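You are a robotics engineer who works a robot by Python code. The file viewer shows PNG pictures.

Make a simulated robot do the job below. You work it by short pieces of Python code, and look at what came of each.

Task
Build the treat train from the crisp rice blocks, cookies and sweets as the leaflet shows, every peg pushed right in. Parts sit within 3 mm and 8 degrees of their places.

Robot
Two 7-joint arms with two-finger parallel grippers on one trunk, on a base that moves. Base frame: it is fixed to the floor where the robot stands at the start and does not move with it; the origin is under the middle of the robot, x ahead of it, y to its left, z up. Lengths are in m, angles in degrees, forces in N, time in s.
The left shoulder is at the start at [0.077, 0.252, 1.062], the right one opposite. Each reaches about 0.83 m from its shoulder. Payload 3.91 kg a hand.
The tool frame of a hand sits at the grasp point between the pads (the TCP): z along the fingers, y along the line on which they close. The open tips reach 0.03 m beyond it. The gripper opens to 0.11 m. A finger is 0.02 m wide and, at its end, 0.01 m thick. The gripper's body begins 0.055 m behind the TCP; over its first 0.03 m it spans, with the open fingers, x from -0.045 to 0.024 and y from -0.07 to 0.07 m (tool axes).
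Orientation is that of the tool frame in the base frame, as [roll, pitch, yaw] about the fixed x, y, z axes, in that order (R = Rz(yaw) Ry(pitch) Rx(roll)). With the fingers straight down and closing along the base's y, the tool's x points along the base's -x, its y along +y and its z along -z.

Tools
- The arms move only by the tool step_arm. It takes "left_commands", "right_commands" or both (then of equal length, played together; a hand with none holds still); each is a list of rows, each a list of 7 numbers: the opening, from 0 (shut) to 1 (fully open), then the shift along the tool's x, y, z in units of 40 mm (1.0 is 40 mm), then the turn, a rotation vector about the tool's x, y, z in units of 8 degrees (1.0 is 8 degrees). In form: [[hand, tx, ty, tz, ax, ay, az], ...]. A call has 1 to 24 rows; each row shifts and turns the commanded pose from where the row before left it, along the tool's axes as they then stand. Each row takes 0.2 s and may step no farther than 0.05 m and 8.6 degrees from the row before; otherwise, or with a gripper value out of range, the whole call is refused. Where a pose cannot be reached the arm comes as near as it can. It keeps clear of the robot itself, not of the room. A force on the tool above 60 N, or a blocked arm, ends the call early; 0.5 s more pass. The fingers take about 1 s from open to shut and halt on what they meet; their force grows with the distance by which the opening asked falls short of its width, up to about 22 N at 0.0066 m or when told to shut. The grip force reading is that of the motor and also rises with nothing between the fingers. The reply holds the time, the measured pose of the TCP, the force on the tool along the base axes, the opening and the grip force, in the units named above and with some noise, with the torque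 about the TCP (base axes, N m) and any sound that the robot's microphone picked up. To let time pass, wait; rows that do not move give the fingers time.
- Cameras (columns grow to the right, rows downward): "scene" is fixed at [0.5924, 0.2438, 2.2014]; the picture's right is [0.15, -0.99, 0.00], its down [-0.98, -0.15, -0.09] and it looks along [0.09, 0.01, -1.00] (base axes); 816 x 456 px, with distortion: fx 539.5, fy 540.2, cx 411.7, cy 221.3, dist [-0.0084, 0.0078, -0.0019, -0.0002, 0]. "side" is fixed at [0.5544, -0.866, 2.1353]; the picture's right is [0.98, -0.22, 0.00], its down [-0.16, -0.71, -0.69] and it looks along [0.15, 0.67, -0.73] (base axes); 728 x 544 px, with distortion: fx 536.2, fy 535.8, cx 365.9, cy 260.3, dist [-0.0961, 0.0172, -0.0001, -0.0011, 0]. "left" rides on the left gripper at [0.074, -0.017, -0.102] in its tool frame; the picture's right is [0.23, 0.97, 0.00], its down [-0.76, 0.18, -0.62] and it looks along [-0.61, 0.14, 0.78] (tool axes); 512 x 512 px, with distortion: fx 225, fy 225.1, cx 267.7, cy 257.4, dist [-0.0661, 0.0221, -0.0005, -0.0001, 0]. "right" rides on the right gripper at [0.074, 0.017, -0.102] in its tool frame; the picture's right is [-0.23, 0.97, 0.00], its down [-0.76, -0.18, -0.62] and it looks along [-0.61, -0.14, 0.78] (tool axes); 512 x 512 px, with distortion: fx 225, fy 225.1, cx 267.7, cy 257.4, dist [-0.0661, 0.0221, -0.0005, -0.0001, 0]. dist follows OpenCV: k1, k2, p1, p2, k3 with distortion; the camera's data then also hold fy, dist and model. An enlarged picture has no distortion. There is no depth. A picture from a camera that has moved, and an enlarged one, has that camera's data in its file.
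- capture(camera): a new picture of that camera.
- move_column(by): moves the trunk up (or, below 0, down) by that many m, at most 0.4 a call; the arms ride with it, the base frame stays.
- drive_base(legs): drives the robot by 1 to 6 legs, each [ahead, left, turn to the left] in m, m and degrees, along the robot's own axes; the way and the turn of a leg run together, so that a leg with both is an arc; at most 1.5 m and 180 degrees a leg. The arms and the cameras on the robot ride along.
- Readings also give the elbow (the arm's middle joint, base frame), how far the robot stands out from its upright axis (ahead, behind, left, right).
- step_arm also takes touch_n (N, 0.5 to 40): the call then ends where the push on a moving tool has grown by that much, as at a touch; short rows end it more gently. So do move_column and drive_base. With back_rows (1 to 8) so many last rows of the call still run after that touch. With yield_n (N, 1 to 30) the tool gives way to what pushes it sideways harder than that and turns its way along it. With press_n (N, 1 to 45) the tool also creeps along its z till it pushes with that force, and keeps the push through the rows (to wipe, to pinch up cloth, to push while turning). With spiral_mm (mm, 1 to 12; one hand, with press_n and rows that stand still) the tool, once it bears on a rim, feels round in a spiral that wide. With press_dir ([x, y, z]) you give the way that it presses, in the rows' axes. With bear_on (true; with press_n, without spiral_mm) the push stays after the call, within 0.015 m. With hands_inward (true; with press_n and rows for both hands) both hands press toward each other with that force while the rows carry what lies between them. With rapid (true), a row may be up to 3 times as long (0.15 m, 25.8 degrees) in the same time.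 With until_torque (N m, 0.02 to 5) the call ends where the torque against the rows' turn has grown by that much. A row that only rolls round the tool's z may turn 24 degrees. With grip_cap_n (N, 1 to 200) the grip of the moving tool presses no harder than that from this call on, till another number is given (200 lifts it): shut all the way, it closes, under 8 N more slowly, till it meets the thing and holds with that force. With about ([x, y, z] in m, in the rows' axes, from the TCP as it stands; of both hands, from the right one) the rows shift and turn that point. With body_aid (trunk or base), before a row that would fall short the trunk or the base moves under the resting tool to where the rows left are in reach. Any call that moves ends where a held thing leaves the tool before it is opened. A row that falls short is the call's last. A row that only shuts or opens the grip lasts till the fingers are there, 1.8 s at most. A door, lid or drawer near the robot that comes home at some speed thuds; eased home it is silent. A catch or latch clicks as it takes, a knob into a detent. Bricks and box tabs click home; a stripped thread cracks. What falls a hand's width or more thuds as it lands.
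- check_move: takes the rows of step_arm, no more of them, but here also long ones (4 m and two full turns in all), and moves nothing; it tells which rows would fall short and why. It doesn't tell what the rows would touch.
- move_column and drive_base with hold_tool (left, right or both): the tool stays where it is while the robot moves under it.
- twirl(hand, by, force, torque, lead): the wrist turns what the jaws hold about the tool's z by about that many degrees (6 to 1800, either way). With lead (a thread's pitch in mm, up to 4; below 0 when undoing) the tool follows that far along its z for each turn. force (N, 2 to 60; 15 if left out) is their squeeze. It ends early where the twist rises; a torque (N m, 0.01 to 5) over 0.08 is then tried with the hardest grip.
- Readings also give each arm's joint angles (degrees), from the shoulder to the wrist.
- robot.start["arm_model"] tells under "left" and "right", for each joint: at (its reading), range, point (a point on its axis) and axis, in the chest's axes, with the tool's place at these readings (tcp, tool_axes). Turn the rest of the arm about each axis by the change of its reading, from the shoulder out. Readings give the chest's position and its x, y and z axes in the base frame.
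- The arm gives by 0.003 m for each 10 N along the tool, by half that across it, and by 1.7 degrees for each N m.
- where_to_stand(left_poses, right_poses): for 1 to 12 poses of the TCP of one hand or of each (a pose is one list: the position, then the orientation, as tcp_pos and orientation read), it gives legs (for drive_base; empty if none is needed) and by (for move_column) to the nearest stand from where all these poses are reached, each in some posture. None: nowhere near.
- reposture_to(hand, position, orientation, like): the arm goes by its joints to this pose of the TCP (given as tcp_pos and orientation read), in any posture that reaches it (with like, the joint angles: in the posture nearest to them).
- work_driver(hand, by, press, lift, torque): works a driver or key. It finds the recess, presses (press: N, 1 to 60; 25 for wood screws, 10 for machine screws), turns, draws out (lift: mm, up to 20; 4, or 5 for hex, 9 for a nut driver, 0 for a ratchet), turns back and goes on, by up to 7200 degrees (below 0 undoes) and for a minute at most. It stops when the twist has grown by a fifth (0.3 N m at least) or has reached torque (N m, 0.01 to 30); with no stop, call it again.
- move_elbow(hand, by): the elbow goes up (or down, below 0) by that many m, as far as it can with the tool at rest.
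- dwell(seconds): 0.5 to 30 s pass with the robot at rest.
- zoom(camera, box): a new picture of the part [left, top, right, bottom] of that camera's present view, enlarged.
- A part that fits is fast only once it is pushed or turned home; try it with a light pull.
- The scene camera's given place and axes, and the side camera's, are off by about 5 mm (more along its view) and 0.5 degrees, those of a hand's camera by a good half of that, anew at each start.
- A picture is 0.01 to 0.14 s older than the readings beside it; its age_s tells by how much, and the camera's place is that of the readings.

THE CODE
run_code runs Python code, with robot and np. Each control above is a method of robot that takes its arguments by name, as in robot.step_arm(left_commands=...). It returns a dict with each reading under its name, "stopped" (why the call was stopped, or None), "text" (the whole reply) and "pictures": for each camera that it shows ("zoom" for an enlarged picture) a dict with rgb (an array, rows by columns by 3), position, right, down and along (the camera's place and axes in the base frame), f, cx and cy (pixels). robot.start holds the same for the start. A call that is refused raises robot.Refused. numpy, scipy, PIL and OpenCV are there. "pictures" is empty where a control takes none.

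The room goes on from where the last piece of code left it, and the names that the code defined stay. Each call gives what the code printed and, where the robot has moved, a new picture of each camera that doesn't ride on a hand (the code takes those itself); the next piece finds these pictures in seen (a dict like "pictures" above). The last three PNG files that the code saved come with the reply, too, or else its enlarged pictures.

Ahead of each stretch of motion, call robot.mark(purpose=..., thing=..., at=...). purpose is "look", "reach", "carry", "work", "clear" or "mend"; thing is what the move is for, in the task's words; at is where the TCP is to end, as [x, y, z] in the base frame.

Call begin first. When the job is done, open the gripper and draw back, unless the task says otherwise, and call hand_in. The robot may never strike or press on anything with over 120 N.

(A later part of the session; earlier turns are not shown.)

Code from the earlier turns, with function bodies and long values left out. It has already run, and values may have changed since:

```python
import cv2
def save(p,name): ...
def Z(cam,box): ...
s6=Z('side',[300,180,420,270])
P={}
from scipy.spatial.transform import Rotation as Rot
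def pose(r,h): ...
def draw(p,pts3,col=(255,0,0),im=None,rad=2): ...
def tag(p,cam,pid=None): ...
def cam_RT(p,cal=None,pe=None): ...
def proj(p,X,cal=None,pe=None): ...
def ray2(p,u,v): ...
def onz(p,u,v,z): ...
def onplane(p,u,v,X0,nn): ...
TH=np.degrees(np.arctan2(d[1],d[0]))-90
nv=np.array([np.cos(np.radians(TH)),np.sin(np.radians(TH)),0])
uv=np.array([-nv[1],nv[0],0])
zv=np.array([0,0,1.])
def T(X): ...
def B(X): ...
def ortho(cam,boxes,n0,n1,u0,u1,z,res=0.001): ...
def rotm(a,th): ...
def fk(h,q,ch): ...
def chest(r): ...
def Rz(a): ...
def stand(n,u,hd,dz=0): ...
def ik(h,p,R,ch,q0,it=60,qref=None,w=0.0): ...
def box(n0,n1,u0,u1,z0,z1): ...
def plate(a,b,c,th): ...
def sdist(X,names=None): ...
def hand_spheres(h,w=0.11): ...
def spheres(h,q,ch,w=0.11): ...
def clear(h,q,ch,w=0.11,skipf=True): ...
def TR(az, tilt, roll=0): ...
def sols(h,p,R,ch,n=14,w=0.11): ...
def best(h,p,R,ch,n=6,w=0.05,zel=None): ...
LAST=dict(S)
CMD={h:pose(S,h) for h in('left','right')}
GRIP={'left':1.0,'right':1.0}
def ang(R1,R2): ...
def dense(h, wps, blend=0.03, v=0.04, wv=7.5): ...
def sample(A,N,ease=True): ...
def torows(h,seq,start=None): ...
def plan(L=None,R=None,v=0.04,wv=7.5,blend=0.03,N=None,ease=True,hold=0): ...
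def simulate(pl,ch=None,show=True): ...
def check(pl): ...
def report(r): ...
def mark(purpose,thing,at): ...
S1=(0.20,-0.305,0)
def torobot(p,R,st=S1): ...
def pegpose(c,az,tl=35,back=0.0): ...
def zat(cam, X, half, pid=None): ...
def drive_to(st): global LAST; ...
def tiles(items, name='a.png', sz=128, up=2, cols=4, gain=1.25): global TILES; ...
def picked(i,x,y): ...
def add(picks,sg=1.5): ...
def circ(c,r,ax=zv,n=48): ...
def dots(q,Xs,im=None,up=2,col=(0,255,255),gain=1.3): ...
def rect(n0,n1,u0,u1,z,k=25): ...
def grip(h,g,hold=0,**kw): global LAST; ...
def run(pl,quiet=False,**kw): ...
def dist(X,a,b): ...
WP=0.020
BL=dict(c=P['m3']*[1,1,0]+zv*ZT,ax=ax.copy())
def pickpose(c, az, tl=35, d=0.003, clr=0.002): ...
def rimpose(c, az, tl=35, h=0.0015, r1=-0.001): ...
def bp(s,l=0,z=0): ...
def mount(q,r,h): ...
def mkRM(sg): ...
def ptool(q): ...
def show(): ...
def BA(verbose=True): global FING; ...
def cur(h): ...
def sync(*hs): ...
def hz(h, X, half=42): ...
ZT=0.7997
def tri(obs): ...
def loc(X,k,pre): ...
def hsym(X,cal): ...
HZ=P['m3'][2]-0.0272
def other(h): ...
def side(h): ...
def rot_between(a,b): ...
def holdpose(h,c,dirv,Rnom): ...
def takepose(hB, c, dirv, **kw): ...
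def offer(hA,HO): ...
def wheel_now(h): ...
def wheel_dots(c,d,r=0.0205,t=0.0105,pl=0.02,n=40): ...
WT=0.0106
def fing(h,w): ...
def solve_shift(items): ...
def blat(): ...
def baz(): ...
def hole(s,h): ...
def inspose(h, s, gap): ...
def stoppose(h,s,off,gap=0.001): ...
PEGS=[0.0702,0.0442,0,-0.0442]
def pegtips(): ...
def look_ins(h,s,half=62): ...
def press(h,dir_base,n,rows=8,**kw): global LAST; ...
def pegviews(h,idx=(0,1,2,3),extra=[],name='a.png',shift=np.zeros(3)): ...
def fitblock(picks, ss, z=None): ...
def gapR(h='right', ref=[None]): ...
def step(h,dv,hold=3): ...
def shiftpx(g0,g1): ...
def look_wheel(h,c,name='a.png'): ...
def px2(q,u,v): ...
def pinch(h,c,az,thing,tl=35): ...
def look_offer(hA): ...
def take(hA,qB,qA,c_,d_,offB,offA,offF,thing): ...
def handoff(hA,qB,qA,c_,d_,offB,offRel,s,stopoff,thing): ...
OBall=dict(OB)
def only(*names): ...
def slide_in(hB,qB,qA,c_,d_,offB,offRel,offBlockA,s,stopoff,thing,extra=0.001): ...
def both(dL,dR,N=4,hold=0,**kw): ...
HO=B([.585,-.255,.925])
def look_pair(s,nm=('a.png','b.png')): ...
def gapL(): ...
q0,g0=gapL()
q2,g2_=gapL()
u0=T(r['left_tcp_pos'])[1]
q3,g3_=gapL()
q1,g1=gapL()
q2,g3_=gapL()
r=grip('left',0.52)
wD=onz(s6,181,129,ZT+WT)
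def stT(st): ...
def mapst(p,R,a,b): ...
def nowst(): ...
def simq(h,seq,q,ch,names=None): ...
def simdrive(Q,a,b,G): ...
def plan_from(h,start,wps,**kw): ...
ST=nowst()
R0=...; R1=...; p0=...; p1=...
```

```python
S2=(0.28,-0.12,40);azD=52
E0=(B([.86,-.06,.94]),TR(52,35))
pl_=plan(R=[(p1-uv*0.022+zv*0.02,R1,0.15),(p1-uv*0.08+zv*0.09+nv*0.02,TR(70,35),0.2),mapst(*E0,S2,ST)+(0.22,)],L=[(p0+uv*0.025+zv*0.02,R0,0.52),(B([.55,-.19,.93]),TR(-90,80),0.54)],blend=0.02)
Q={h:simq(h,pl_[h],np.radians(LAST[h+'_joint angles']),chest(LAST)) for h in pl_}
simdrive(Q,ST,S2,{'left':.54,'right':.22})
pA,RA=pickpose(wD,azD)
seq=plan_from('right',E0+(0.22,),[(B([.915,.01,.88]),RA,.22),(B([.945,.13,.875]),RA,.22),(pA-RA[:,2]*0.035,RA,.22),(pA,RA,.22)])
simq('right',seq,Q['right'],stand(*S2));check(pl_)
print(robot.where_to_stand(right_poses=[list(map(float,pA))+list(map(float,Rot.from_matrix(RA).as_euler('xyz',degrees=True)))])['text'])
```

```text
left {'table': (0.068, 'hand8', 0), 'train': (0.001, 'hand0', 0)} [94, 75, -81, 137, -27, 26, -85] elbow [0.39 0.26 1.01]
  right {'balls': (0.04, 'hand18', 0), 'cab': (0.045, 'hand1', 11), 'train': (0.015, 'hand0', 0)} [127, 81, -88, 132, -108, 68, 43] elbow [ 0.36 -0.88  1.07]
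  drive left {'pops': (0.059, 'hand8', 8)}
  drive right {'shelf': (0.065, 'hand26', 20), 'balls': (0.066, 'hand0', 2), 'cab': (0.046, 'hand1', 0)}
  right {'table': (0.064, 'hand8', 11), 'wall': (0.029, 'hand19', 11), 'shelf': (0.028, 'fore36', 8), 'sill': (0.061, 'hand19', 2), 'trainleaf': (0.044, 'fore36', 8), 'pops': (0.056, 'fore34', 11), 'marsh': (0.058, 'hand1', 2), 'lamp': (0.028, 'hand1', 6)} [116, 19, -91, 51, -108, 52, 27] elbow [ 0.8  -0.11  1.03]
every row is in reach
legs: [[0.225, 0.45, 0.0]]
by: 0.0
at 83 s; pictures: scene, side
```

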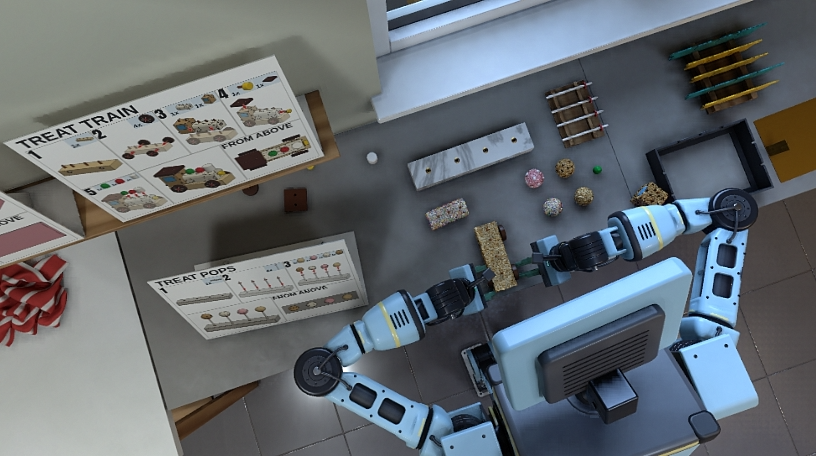

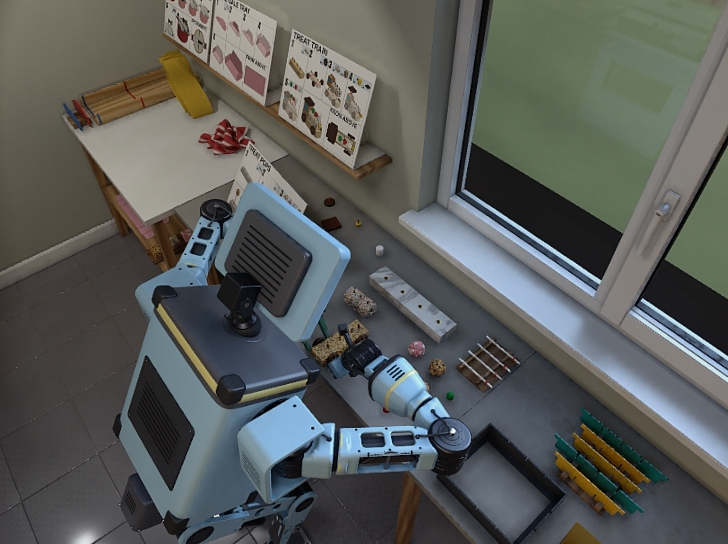

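```python
mark('reach','fourth cookie wheel',pA)
r=run(pl_)
if not r['stopped']:
    Qm={h:np.radians(r[h+'_joint angles']) for h in('left','right')};simdrive(Qm,nowst(),S2,{'left':.54,'right':.22})
    WV=[zat('scene',bp(s,0,0.03),36) for s in(-.04,.04)];save(np.vstack([w['rgb'] for w in WV]),'a.png')
    r=drive_to(S2)
    save(robot.capture(camera='right')['pictures']['right'],'b.png')
```

```text
t 85.9 stopped: None
left T [ 0.5498 -0.1911  0.9311] err mm [-0.2 -1.1  1.1] deg 0.30 F [-0.   0.4  0.2] w 0.0592 gf 0.0 q [92, 74, -79, 137, -28, 26, -85] elb [0.39 0.26 1.01]
right T [ 0.6796 -0.6453  0.9407] err mm [-1.1 -1.2  0.7] deg 0.27 F [ 0.1 -0.9 -0.3] w 0.0239 gf 0.0 q [123, 81, -84, 132, -109, 69, 44] elb [ 0.36 -0.89  1.07]
left joints allow a turn about the tool's z of: [130.0, -310.0]|right joints allow a turn about the tool's z of: [130.0, -210.0]
  drive left {'pops': (0.059, 'hand8', 8), 'train': (0.068, 'hand0', 0)}
  drive right {'shelf': (0.066, 'hand26', 20), 'balls': (0.065, 'hand0', 8), 'cab': (0.044, 'hand1', 0)}
leg [0.13960176 0.15662773] 40.83763667544141
stand [ 0.28065956 -0.11743279  0.        ] 39.962363324558595
t 88.3 stopped: None
left T [0.4673 0.1949 0.9306] err mm [0. 0. 0.] deg 0.00 F [-0.1  0.2  0.7] w 0.0592 gf 0.0 q [92, 74, -79, 137, -28, 26, -85] elb [0.05 0.43 1.01]
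right T [ 0.8599 -0.064   0.941 ] err mm [0. 0. 0.] deg 0.00 F [ 0.  -0.1 -0.1] w 0.0239 gf 0.0 q [123, 81, -84, 132, -109, 69, 44] elb [ 0.77 -0.45  1.07]
at 88 s; pictures: scene, side, a.png, b.png
```

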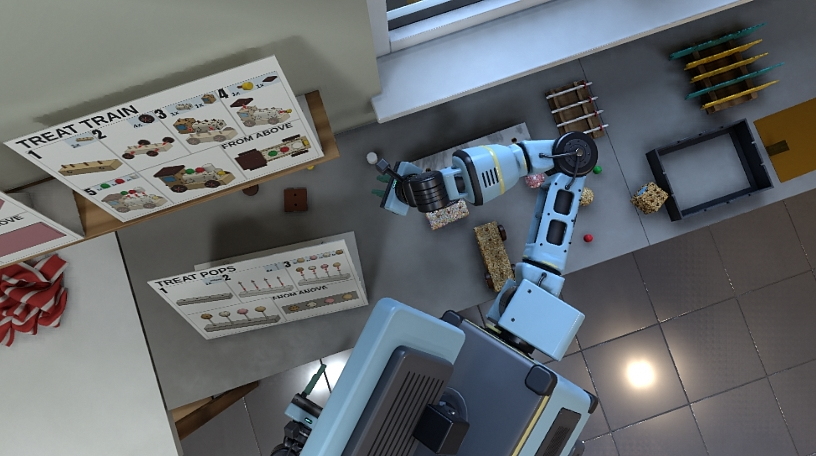

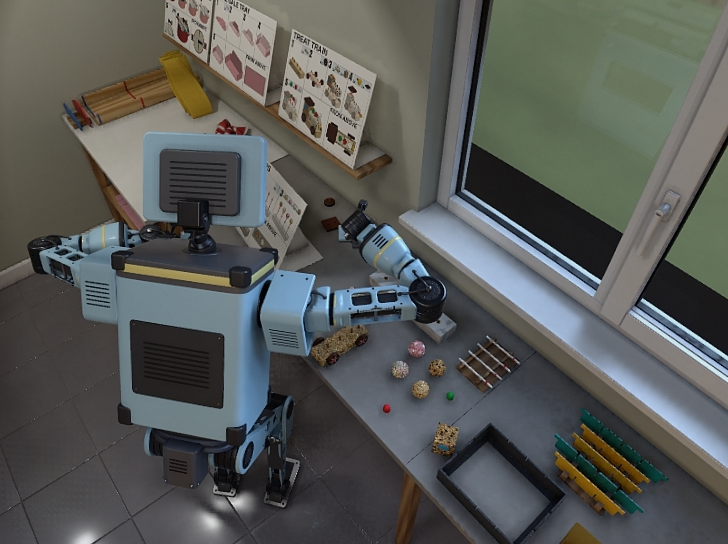

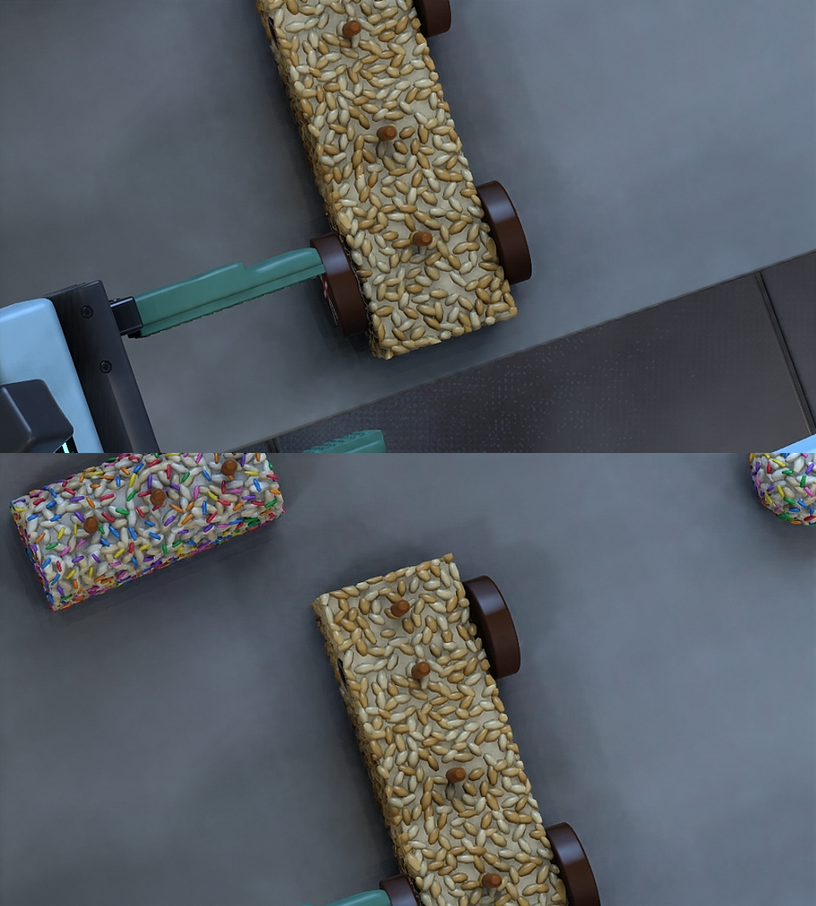

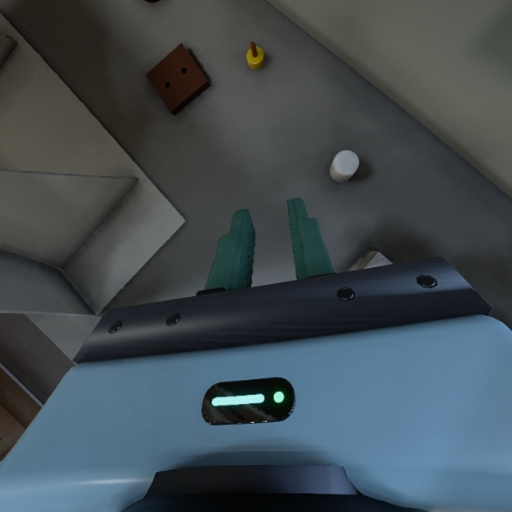

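```python
lampc=onz(s6,353,262,ZT+0.0095)
CV1={'lamp':hz('right',lampc+zv*0.01,42),'roof':hz('right',(P['roofh1']+P['roofh2'])/2,48),'marsh':hz('right',P['marsh']-zv*0.012,42)}
sync()
seq={'right':plan(R=[(B([.915,.01,.88]),RA,.22),(B([.945,.13,.875]),RA,.22),(pA-RA[:,2]*0.04,RA,.22),(pA-RA[:,2]*0.018,RA,.22)],v=0.035)['right']}
simq('right',seq['right'],np.radians(LAST['right_joint angles']),chest(LAST));check(seq)
r=run(seq)
qw=look_wheel('right',wD)
CV2={'lamp':hz('right',lampc+zv*0.01,42),'roof':hz('right',(P['roofh1']+P['roofh2'])/2,60)}
save(np.hstack([np.clip(CV1[k]['rgb']*1.5,0,255).astype(np.uint8) for k in CV1]),'b.png')
print(clear('right',np.radians(r['right_joint angles']),chest(r),0.024))
```

```text
right {'wall': (0.036, 'hand19', 12), 'shelf': (0.029, 'fore36', 10), 'sill': (0.06, 'hand19', 3), 'trainleaf': (0.045, 'fore36', 10), 'pops': (0.054, 'fore35', 11), 'marsh': (0.057, 'hand1', 3), 'lamp': (0.029, 'hand1', 7)} [116, 22, -87, 57, -111, 56, 29] elbow [ 0.8  -0.13  1.03]
every row is in reach
t 91.5 stopped: None
left T [0.467  0.1962 0.9298] err mm [-0.   1.8 -0.9] deg 0.16 F [ 0.3  0.1 -0.7] w 0.0592 gf 0.1 q [92, 74, -80, 137, -28, 26, -85] elb [0.06 0.43 1.01]
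right T [0.9769 0.247  0.857 ] err mm [-1.6  0.8 -0.4] deg 0.26 F [-0.9 -0.8  1. ] w 0.0239 gf 0.0 q [115, 22, -86, 57, -112, 56, 28] elb [ 0.81 -0.13  1.03]
right joints allow a turn about the tool's z of: [150.0, -200.0]
(0.036, 'wall', 'hand19')
at 92 s; pictures: scene, side, a.png, b.png
```

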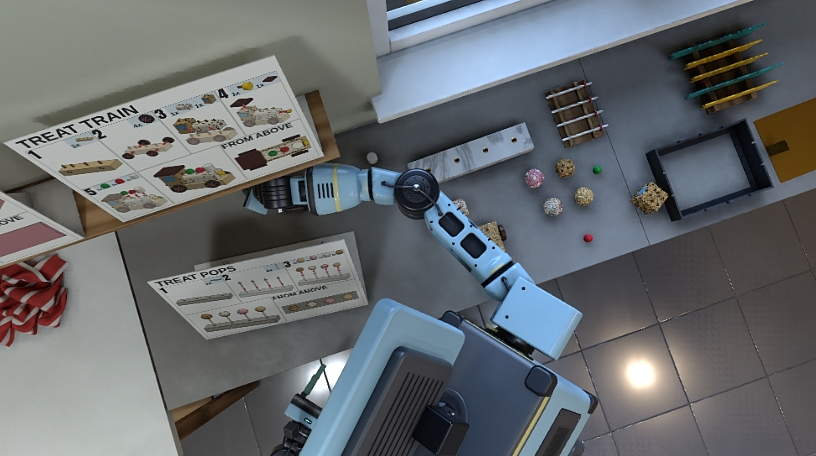

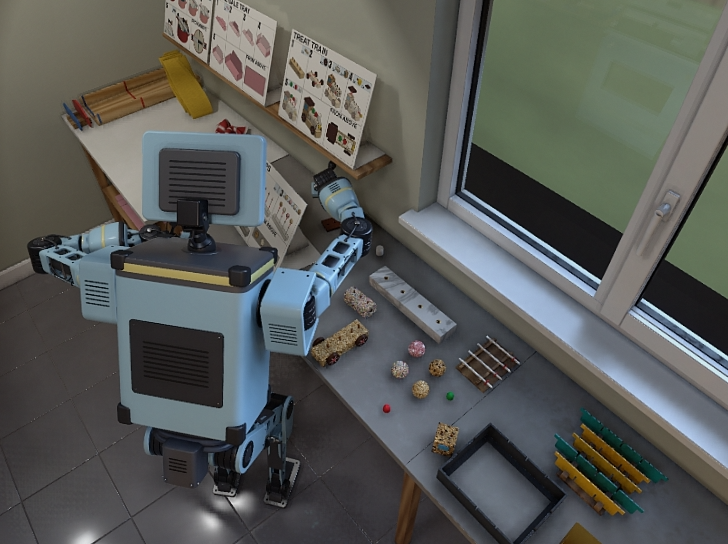

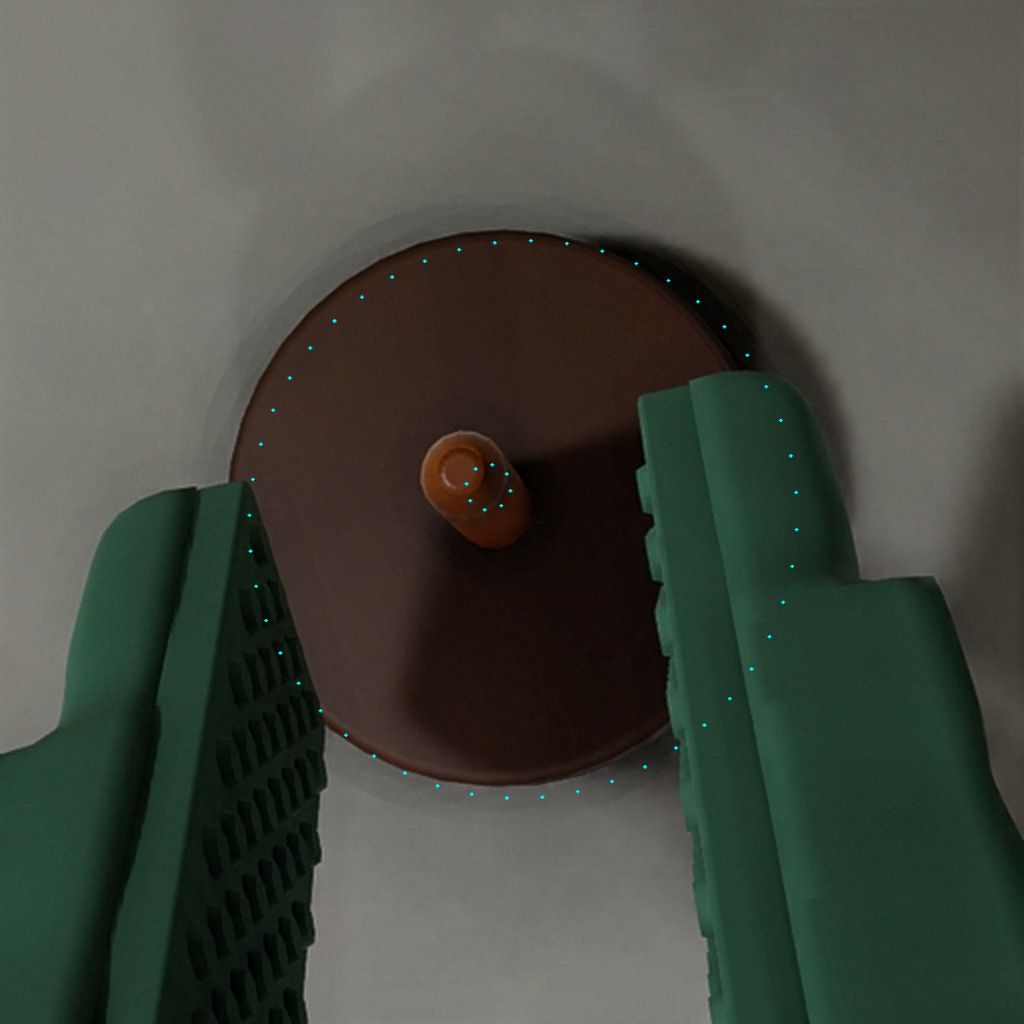

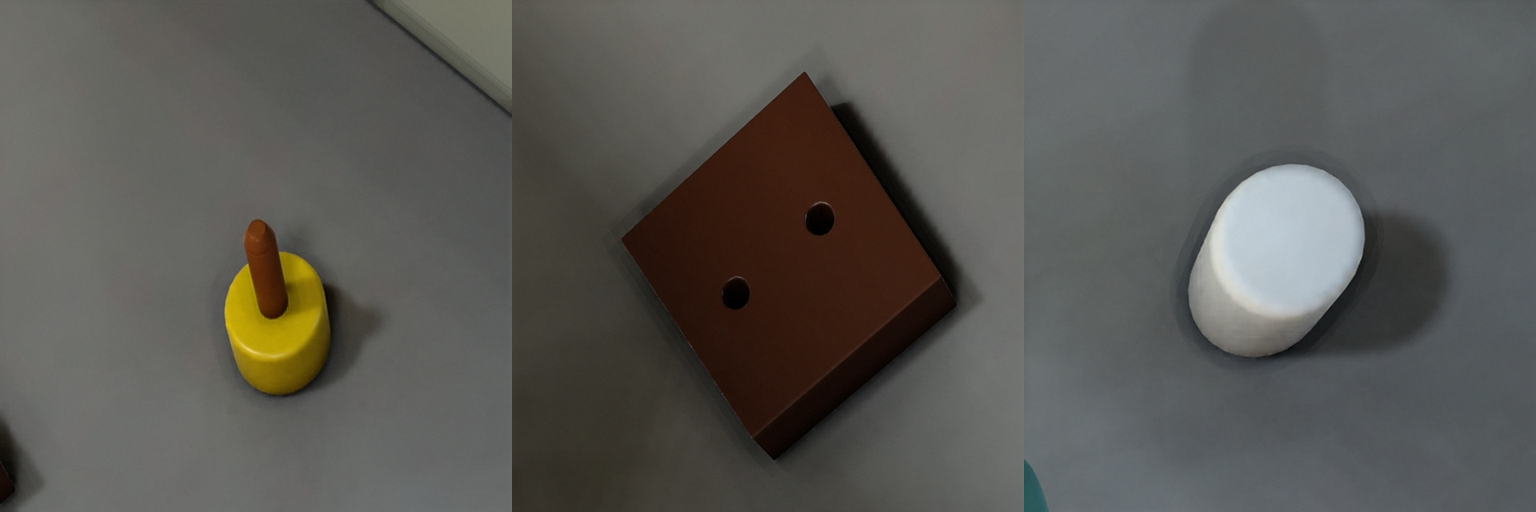

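```python
wD=onz(*px2(qw,461,468),ZT+WT+WP)-zv*WP;print(T(wD))
r=pinch('right',wD,azD,'fourth cookie wheel')
assert 0.003<r['right_gripper_width']<0.007
sync();p0,R0=CMD['right']
seq=plan(R=[(p0+zv*0.03-R0[:,2]*0.008,R0,0),(B([.94,.13,.882]),RA,0),(B([.905,.02,.89]),RA,0),E0+(0,)],v=0.035,blend=0.02)
q_=simq('right',seq['right'],np.radians(LAST['right_joint angles']),chest(LAST))
mark('carry','fourth cookie wheel',offer('right',HO)[0][0])
r=run(seq)
if not r['stopped']:
    Qm={h:np.radians(r[h+'_joint angles']) for h in('left','right')};simdrive(Qm,nowst(),S1,{'left':.54,'right':.05})
```

```text
[0.99198346 0.2660203  0.8103    ]
t 93.1 stopped: None
left T [0.467  0.1962 0.9297] err mm [-0.   1.8 -1. ] deg 0.16 F [-0.7 -0.1  0. ] w 0.0592 gf 0.1 q [92, 74, -80, 137, -28, 26, -85] elb [0.06 0.43 1.01]
right T [0.9854 0.2564 0.8441] err mm [ 0.8 -0.2  1.5] deg 0.39 F [ 0.4 -0.3  0.2] w 0.0048 gf 21.8 q [114, 19, -85, 51, -112, 54, 25] elb [ 0.8  -0.11  1.02]
right joints allow a turn about the tool's z of: [150.0, -200.0]
at [ 0.4 -0.5  1.6]
(array([-0.00972679,  0.        ,  0.03473416]), array([ 0.57867922, -0.00177029, -0.81555332]))
  right {'wall': (0.03, 'hand19', 0), 'shelf': (0.023, 'fore36', 2), 'trainleaf': (0.04, 'fore36', 2), 'pops': (0.053, 'fore35', 1), 'lamp': (0.045, 'hand1', 5)} [121, 80, -82, 132, -109, 68, 43] elbow [ 0.77 -0.45  1.07]
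t 96.2 stopped: None
left T [0.4671 0.1963 0.9297] err mm [ 0.  -0.3 -0.3] deg 0.09 F [-0.5 -0.2 -0.8] w 0.0592 gf 0.1 q [92, 74, -79, 138, -28, 26, -84] elb [0.06 0.43 1.01]
right T [ 0.8602 -0.058   0.939 ] err mm [ 0.2  2.  -1. ] deg 0.52 F [0.5 0.2 0. ] w 0.0048 gf 21.8 q [123, 79, -84, 132, -109, 69, 44] elb [ 0.77 -0.45  1.07]
right joints allow a turn about the tool's z of: [130.0, -210.0]
  drive left {'pops': (0.063, 'hand8', 13)}
  drive right {'shelf': (0.057, 'hand26', 0), 'balls': (0.064, 'hand0', 13), 'cab': (0.05, 'hand1', 20)}
at 96 s; pictures: scene, side
```

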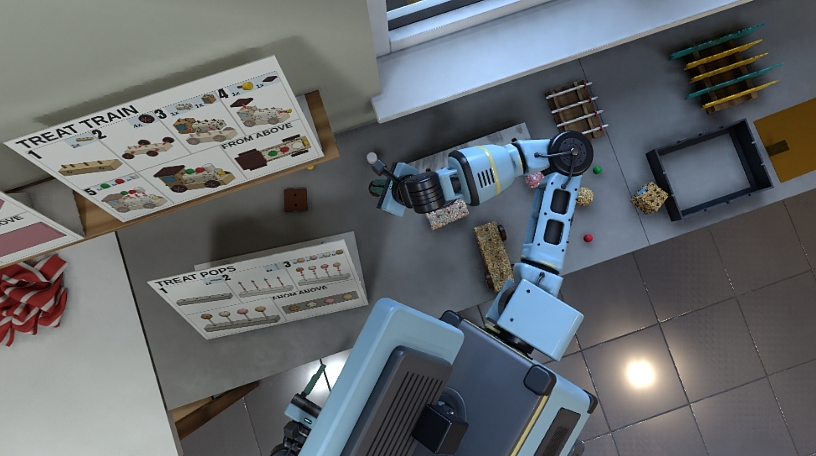

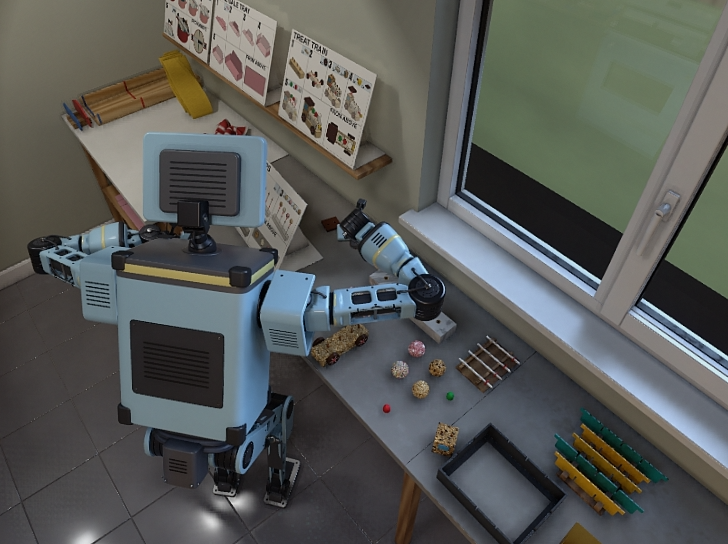

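```python
r=drive_to((0.20,-0.305,0))
sync();(pa_,Ra_),(pb_,Rb_),dv=offer('right',HO)
pl_=plan(R=[(B([.63,-.42,.955]),TR(75,65),0),(pa_,Ra_,0)],L=[(pb_-Rb_[:,2]*0.03,Rb_,0.54)])
for h in pl_: simq(h,pl_[h],np.radians(LAST[h+'_joint angles']),chest(LAST))
r=run(pl_)
qB,qA,c_,d_=look_offer('right')
```

```text
leg [-0.14308445 -0.15208928] -40.06236332455859
stand [ 0.19674685 -0.30575058  0.        ] 0.6623633245585907
t 98.8 stopped: None
left T [ 0.5409 -0.1844  0.931 ] err mm [0. 0. 0.] deg 0.00 F [-0.1  0.2  0.2] w 0.0592 gf 0.1 q [92, 74, -79, 138, -28, 26, -84] elb [0.37 0.26 1.01]
right T [ 0.6843 -0.6295  0.9389] err mm [0. 0. 0.] deg 0.00 F [ 0.2 -0.1 -0.1] w 0.0048 gf 22.3 q [123, 80, -84, 132, -109, 69, 44] elb [ 0.37 -0.88  1.07]
  left {'pops': (0.068, 'fore38', 14), 'train': (0.065, 'hand1', 14)} [94, 67, -79, 128, -29, 30, -83] elbow [0.41 0.24 0.99]
  right {'balls': (0.068, 'hand18', 12), 'tray': (0.043, 'elbow32', 14), 'cab': (0.054, 'fore34', 14), 'train': (0.069, 'hand18', 14)} [100, 46, -83, 129, -73, 15, -35] elbow [ 0.51 -0.77  0.97]
t 102.3 stopped: None
left T [ 0.5838 -0.193   0.9229] err mm [-1.2  0.8 -0.9] deg 0.15 F [ 0.3 -0.9  0.1] w 0.0592 gf 0.0 q [94, 67, -78, 128, -29, 30, -83] elb [0.41 0.24 0.99]
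right T [ 0.5853 -0.2873  0.941 ] err mm [0.2 0.3 0.6] deg 0.22 F [-1.  -0.2 -0.8] w 0.0048 gf 21.9 q [99, 46, -82, 129, -74, 15, -34] elb [ 0.51 -0.78  0.97]
left joints allow a turn about the tool's z of: [120.0, -310.0]|right joints allow a turn about the tool's z of: [350.0, -140.0]
other fingers predicted [[755.0, 405.0], [300.0, 500.0], [744.0, 290.0], [249.0, 399.0]]
at 102 s; pictures: scene, side, a.png, b.png
```

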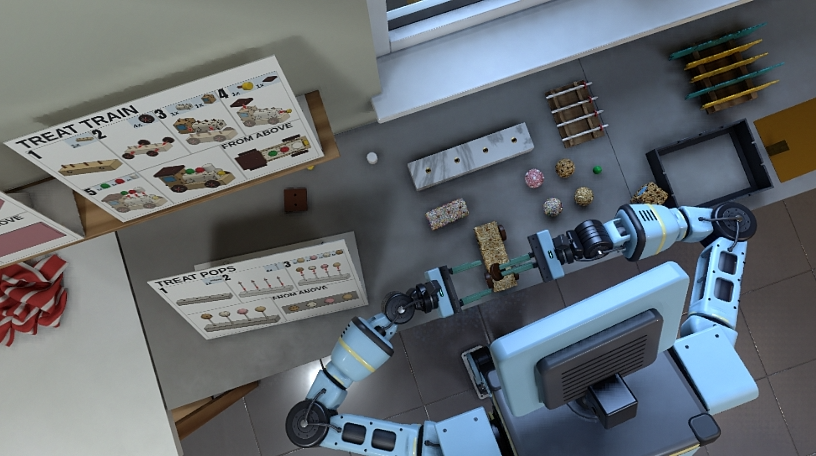

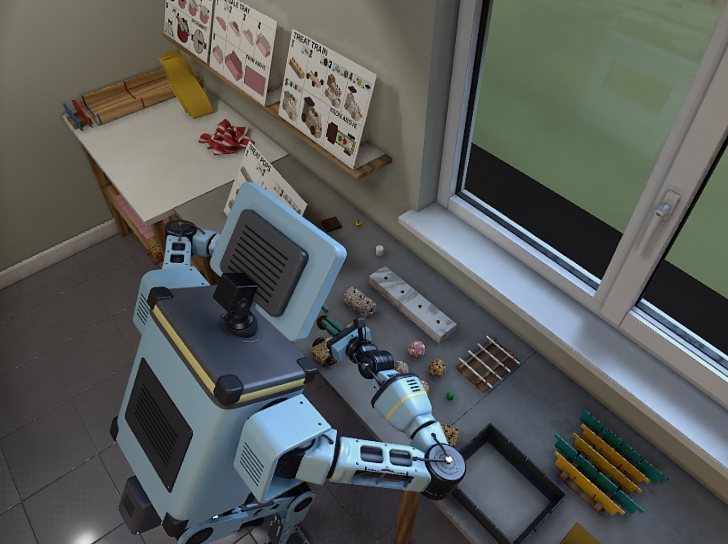

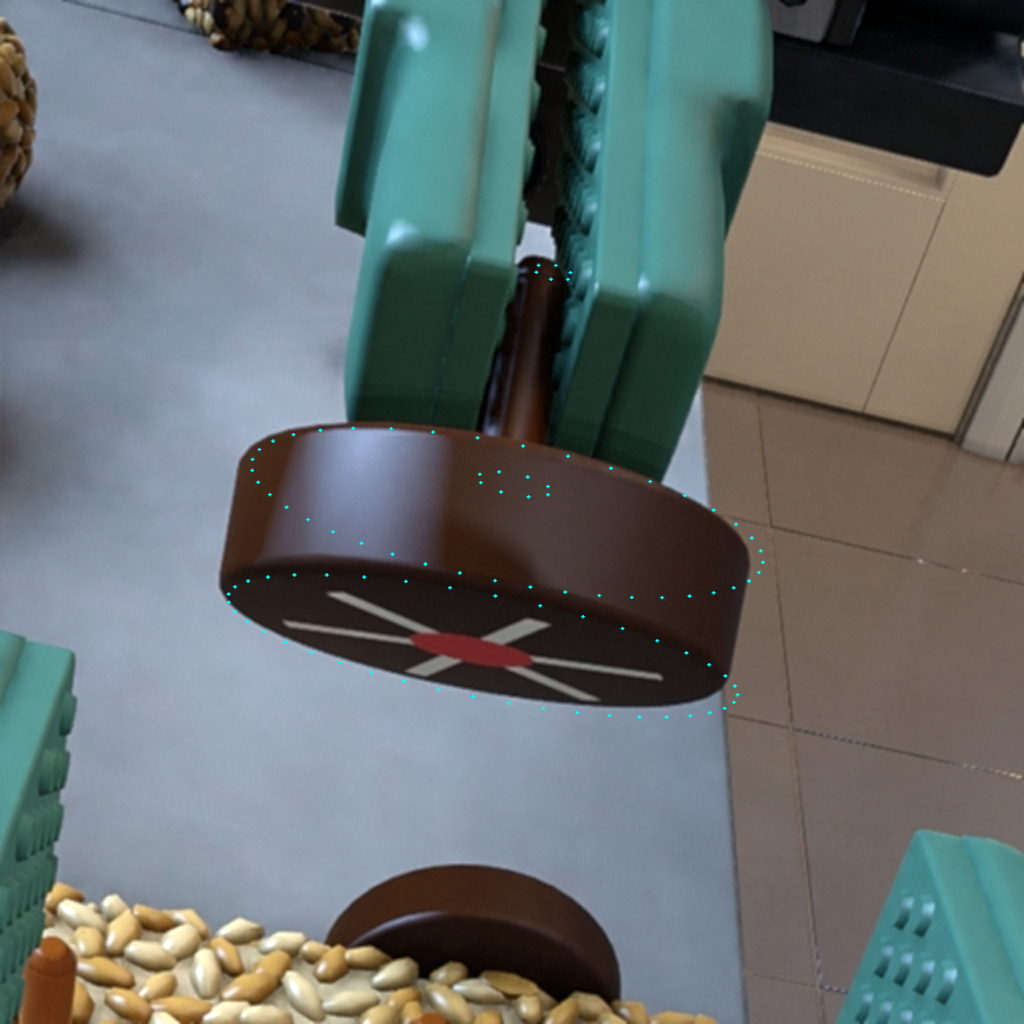

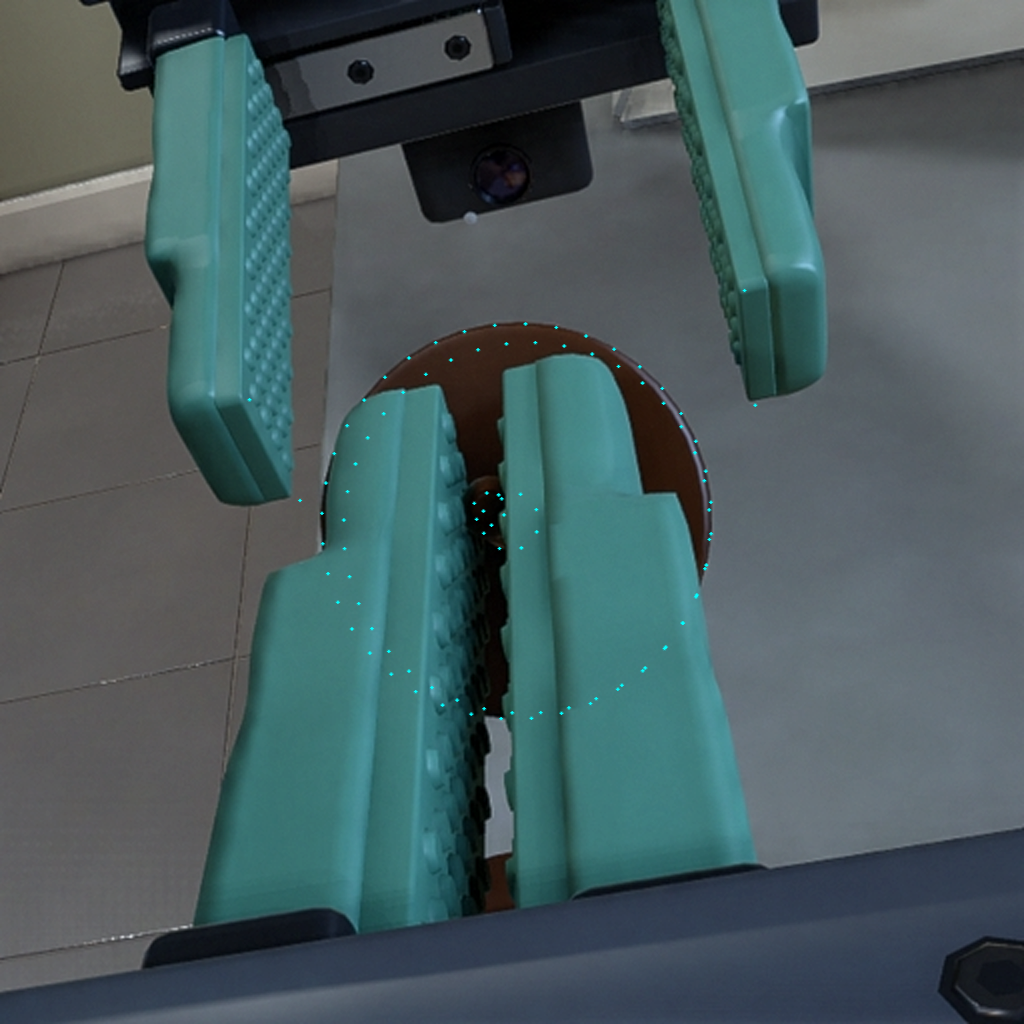

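```python
qB,qA,c_,d_=take('right',qB,qA,c_,d_,(-11,-6),(0,-2),(-7,-3),'fourth cookie wheel')
pt=pegtips()
it=[('L peg%d'%i,hz('left',pt[i]),pt[i]) for i in(0,1,2)]+[('R peg%d'%i,hz('right',pt[i]),pt[i]) for i in(0,1,2)]
tiles(it,'c.png',sz=160,up=2,cols=3)
```

```text
shift mm [0.04 0.14 0.15] res px [0. 0.]
shift mm [ 0.87 -0.46  0.04] res px [ 0.9  0.1  1.1 -0.1]
t 103.8 stopped: None
left T [ 0.5865 -0.2255  0.9212] err mm [ 0.4 -1.9  1.7] deg 0.42 F [-0.9 -0.6  0.6] w 0.0404 gf 22.5 q [96, 62, -82, 128, -34, 25, -78] elb [0.43 0.23 0.99]
right T [ 0.5857 -0.2875  0.941 ] err mm [0.6 0.1 0.6] deg 0.28 F [ 2.4  0.9 -0.5] w 0.0048 gf 22.3 q [99, 46, -82, 129, -74, 15, -34] elb [ 0.51 -0.78  0.97]
left joints allow a turn about the tool's z of: [120.0, -320.0]
other fingers predicted [[731.0, 600.0], [381.0, 664.0], [717.0, 492.0], [333.0, 567.0]]
at 104 s; pictures: scene, side, a.png, b.png, c.png
```

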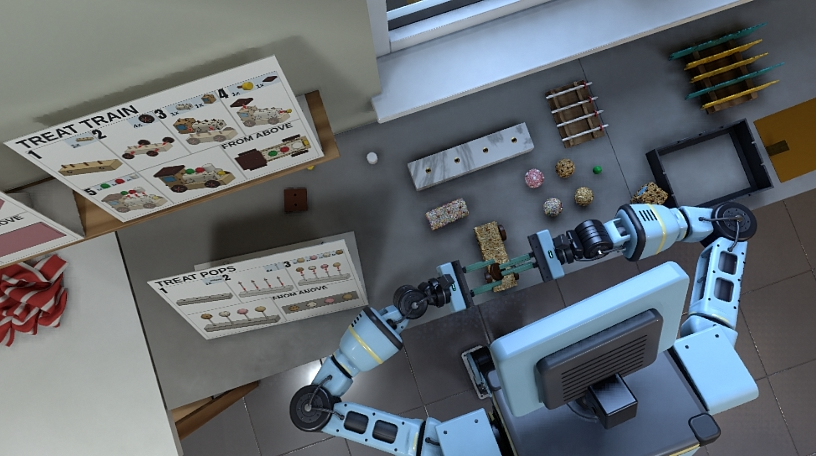

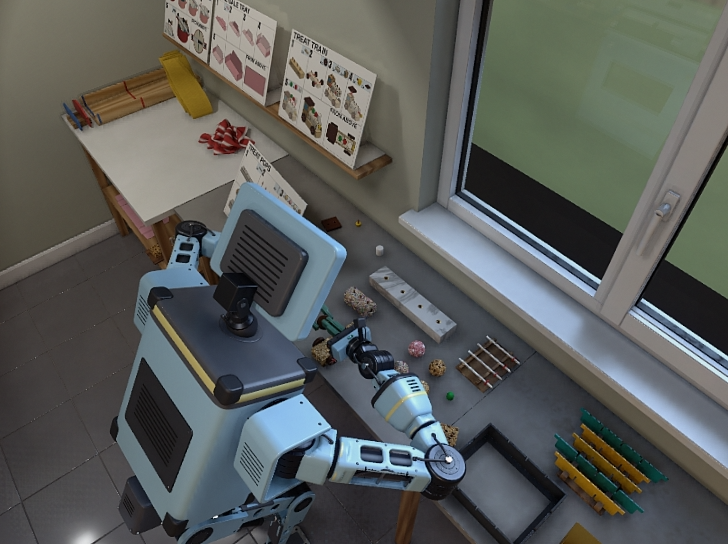

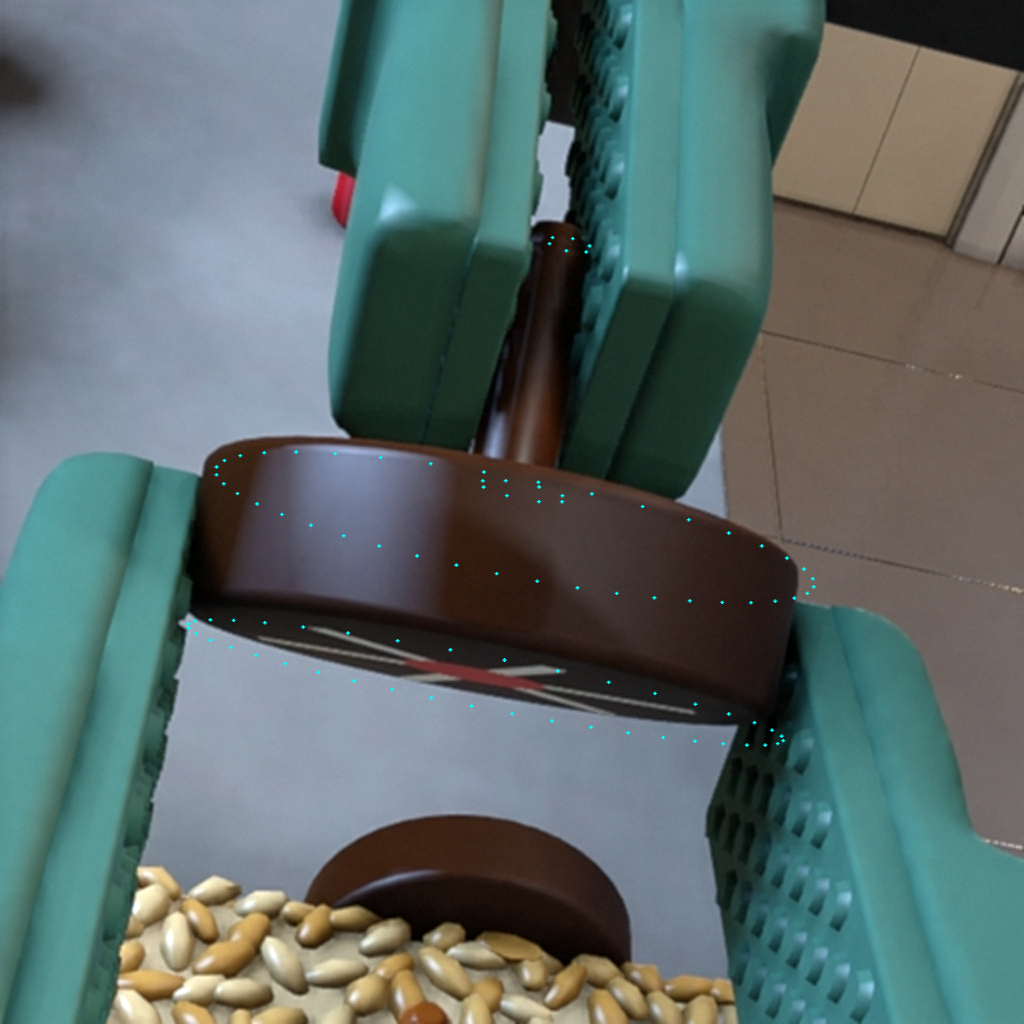

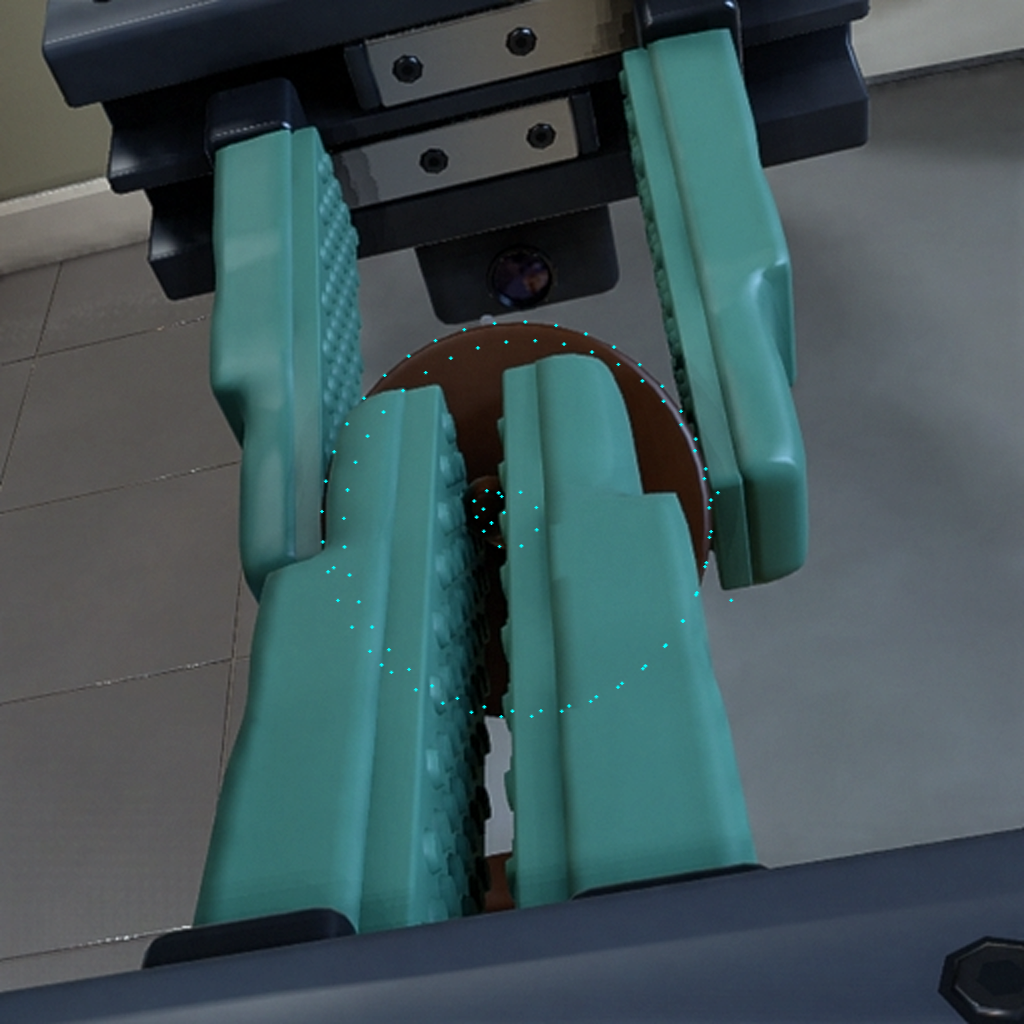

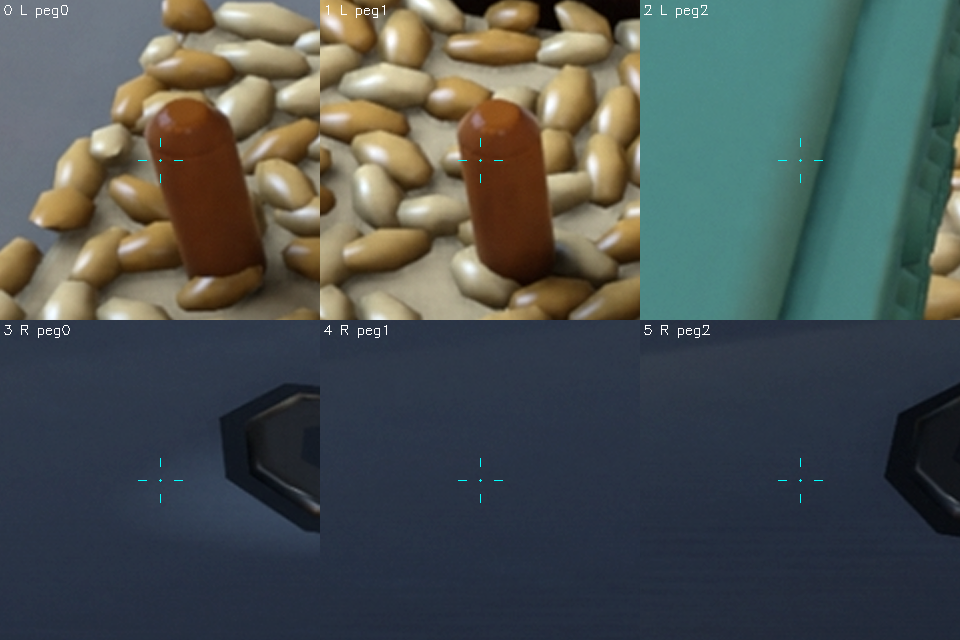

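```python
zt=HZ+0.0272
pp=np.array([onz(WV[1],u,v,zt) for u,v in((401,154),(422,216),(457,321),(493,427))]);print(np.round(T(pp),4))
print([np.round(T(onz(*picked(i,*xy),zt)),4) for i,xy in((0,(184,116)),(1,(497,115)))])
A_=np.stack([np.ones(4),PEGS],1);co=np.linalg.lstsq(A_,pp,rcond=None)[0];BL['c']=co[0]*[1,1,0]+zv*ZT;BL['ax']=co[1]/np.linalg.norm(co[1]);print(T(BL['c']),baz())
OBall.pop('train');only()
pl_,pi_=handoff('right',qB,qA,c_,d_,(-9,-15),(7,10),0.052,0.0115,'fourth cookie wheel')
for h in pl_: simq(h,pl_[h],np.radians(LAST[h+'_joint angles']),chest(LAST))
```

```text
[[ 0.6896 -0.2769  0.8491]
 [ 0.6636 -0.2765  0.8491]
 [ 0.6199 -0.2757  0.8491]
 [ 0.576  -0.2752  0.8491]]
[array([ 0.6899, -0.2786,  0.8491]), array([ 0.664 , -0.2784,  0.8491])]
[ 0.61985792 -0.27582489  0.7997    ] -0.887311940284056
shift mm [ 0.64 -1.66 -0.14] res px [ 0.  0.  0. -0.]
(array([1.07685976e-02, 7.95016105e-05, 3.08621322e-02]), array([0.82047952, 0.00131601, 0.5716744 ]))
t 104.4 stopped: None
left T [ 0.5868 -0.2255  0.9212] err mm [ 0.8 -1.9  1.7] deg 0.42 F [-0.1 -1.1  0.5] w 0.0404 gf 21.6 q [96, 62, -82, 128, -34, 25, -78] elb [0.44 0.23 0.99]
right T [ 0.5856 -0.2876  0.941 ] err mm [0.5 0.  0.6] deg 0.36 F [0.7 0.1 0.6] w 0.0167 gf 0.1 q [99, 46, -82, 129, -74, 15, -34] elb [ 0.51 -0.78  0.97]
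right joints allow a turn about the tool's z of: [350.0, -140.0]
left 11 rows; clearance (0.022, 'boiler', 'hand8', 10) ik err 0.0001 [129, 45, -110, 112, -70, 44, -37] elbow [0.52 0.17 1.08]
right 11 rows; clearance (0.013, 'balls', 'hand18', 10) ik err 0.0001 [117, 39, -96, 111, -85, 50, -20] elbow [ 0.56 -0.74  1.04]
  left {'table': (0.063, 'hand8', 10), 'pops': (0.054, 'fore36', 10), 'boiler': (0.022, 'hand8', 10)} [129, 45, -110, 112, -70, 44, -37] elbow [0.52 0.17 1.08]
  right {'table': (0.063, 'hand18', 10), 'balls': (0.013, 'hand18', 10), 'tray': (0.044, 'elbow32', 0), 'cab': (0.055, 'fore34', 0)} [117, 39, -96, 111, -85, 50, -20] elbow [ 0.56 -0.74  1.04]
at 104 s; pictures: scene, side
```

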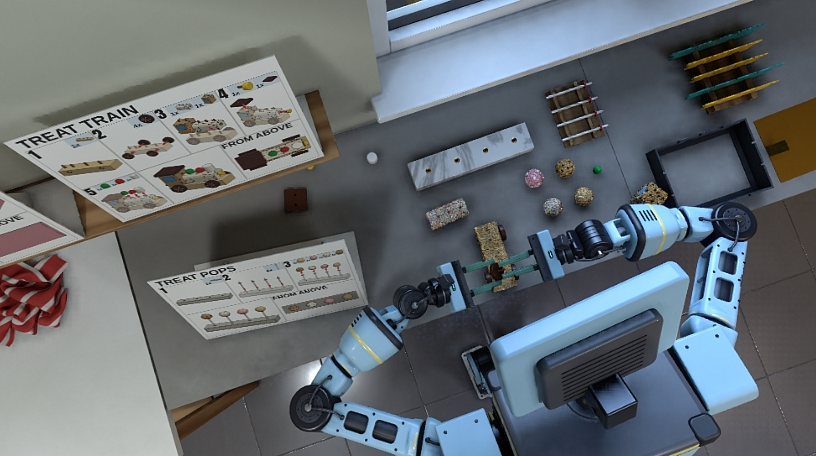

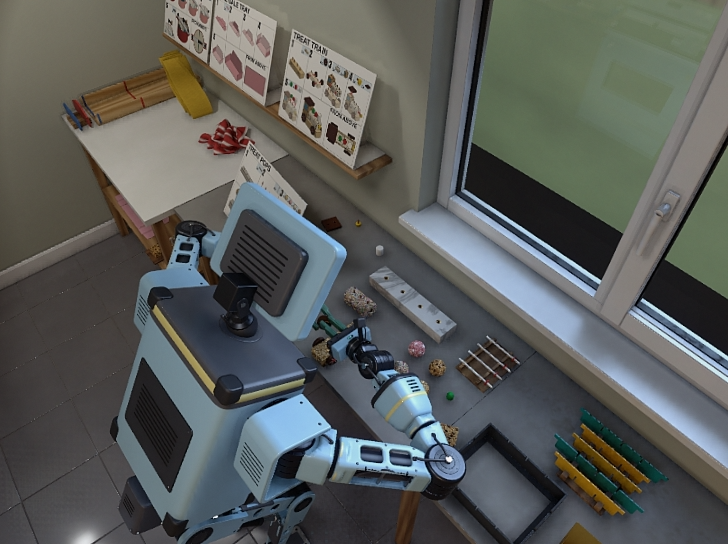

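```python
mark('carry','fourth cookie wheel',pi_)
r=run(pl_)
qB,qA,c_,d_=look_ins('left',0.052)
```

```text
t 107.1 stopped: None
left T [ 0.6721 -0.1969  0.8401] err mm [-1.1  0.4 -0.9] deg 0.34 F [ 0.  -0.4  0. ] w 0.0404 gf 21.1 q [130, 46, -111, 112, -70, 43, -37] elb [0.52 0.17 1.08]
right T [ 0.671  -0.344   0.8401] err mm [ 0.2  2.4 -0.6] deg 0.57 F [-0.6  0.3 -0.2] w 0.0167 gf 0.0 q [117, 39, -95, 111, -85, 50, -21] elb [ 0.55 -0.74  1.03]
left joints allow a turn about the tool's z of: [140.0, -240.0]|right joints allow a turn about the tool's z of: [190.0, -150.0]
tip - hole [ 0.1  5.7 -0.5] dir [-0.0116 -0.9999  0.0047]
at 107 s; pictures: scene, side, a.png, b.png
```

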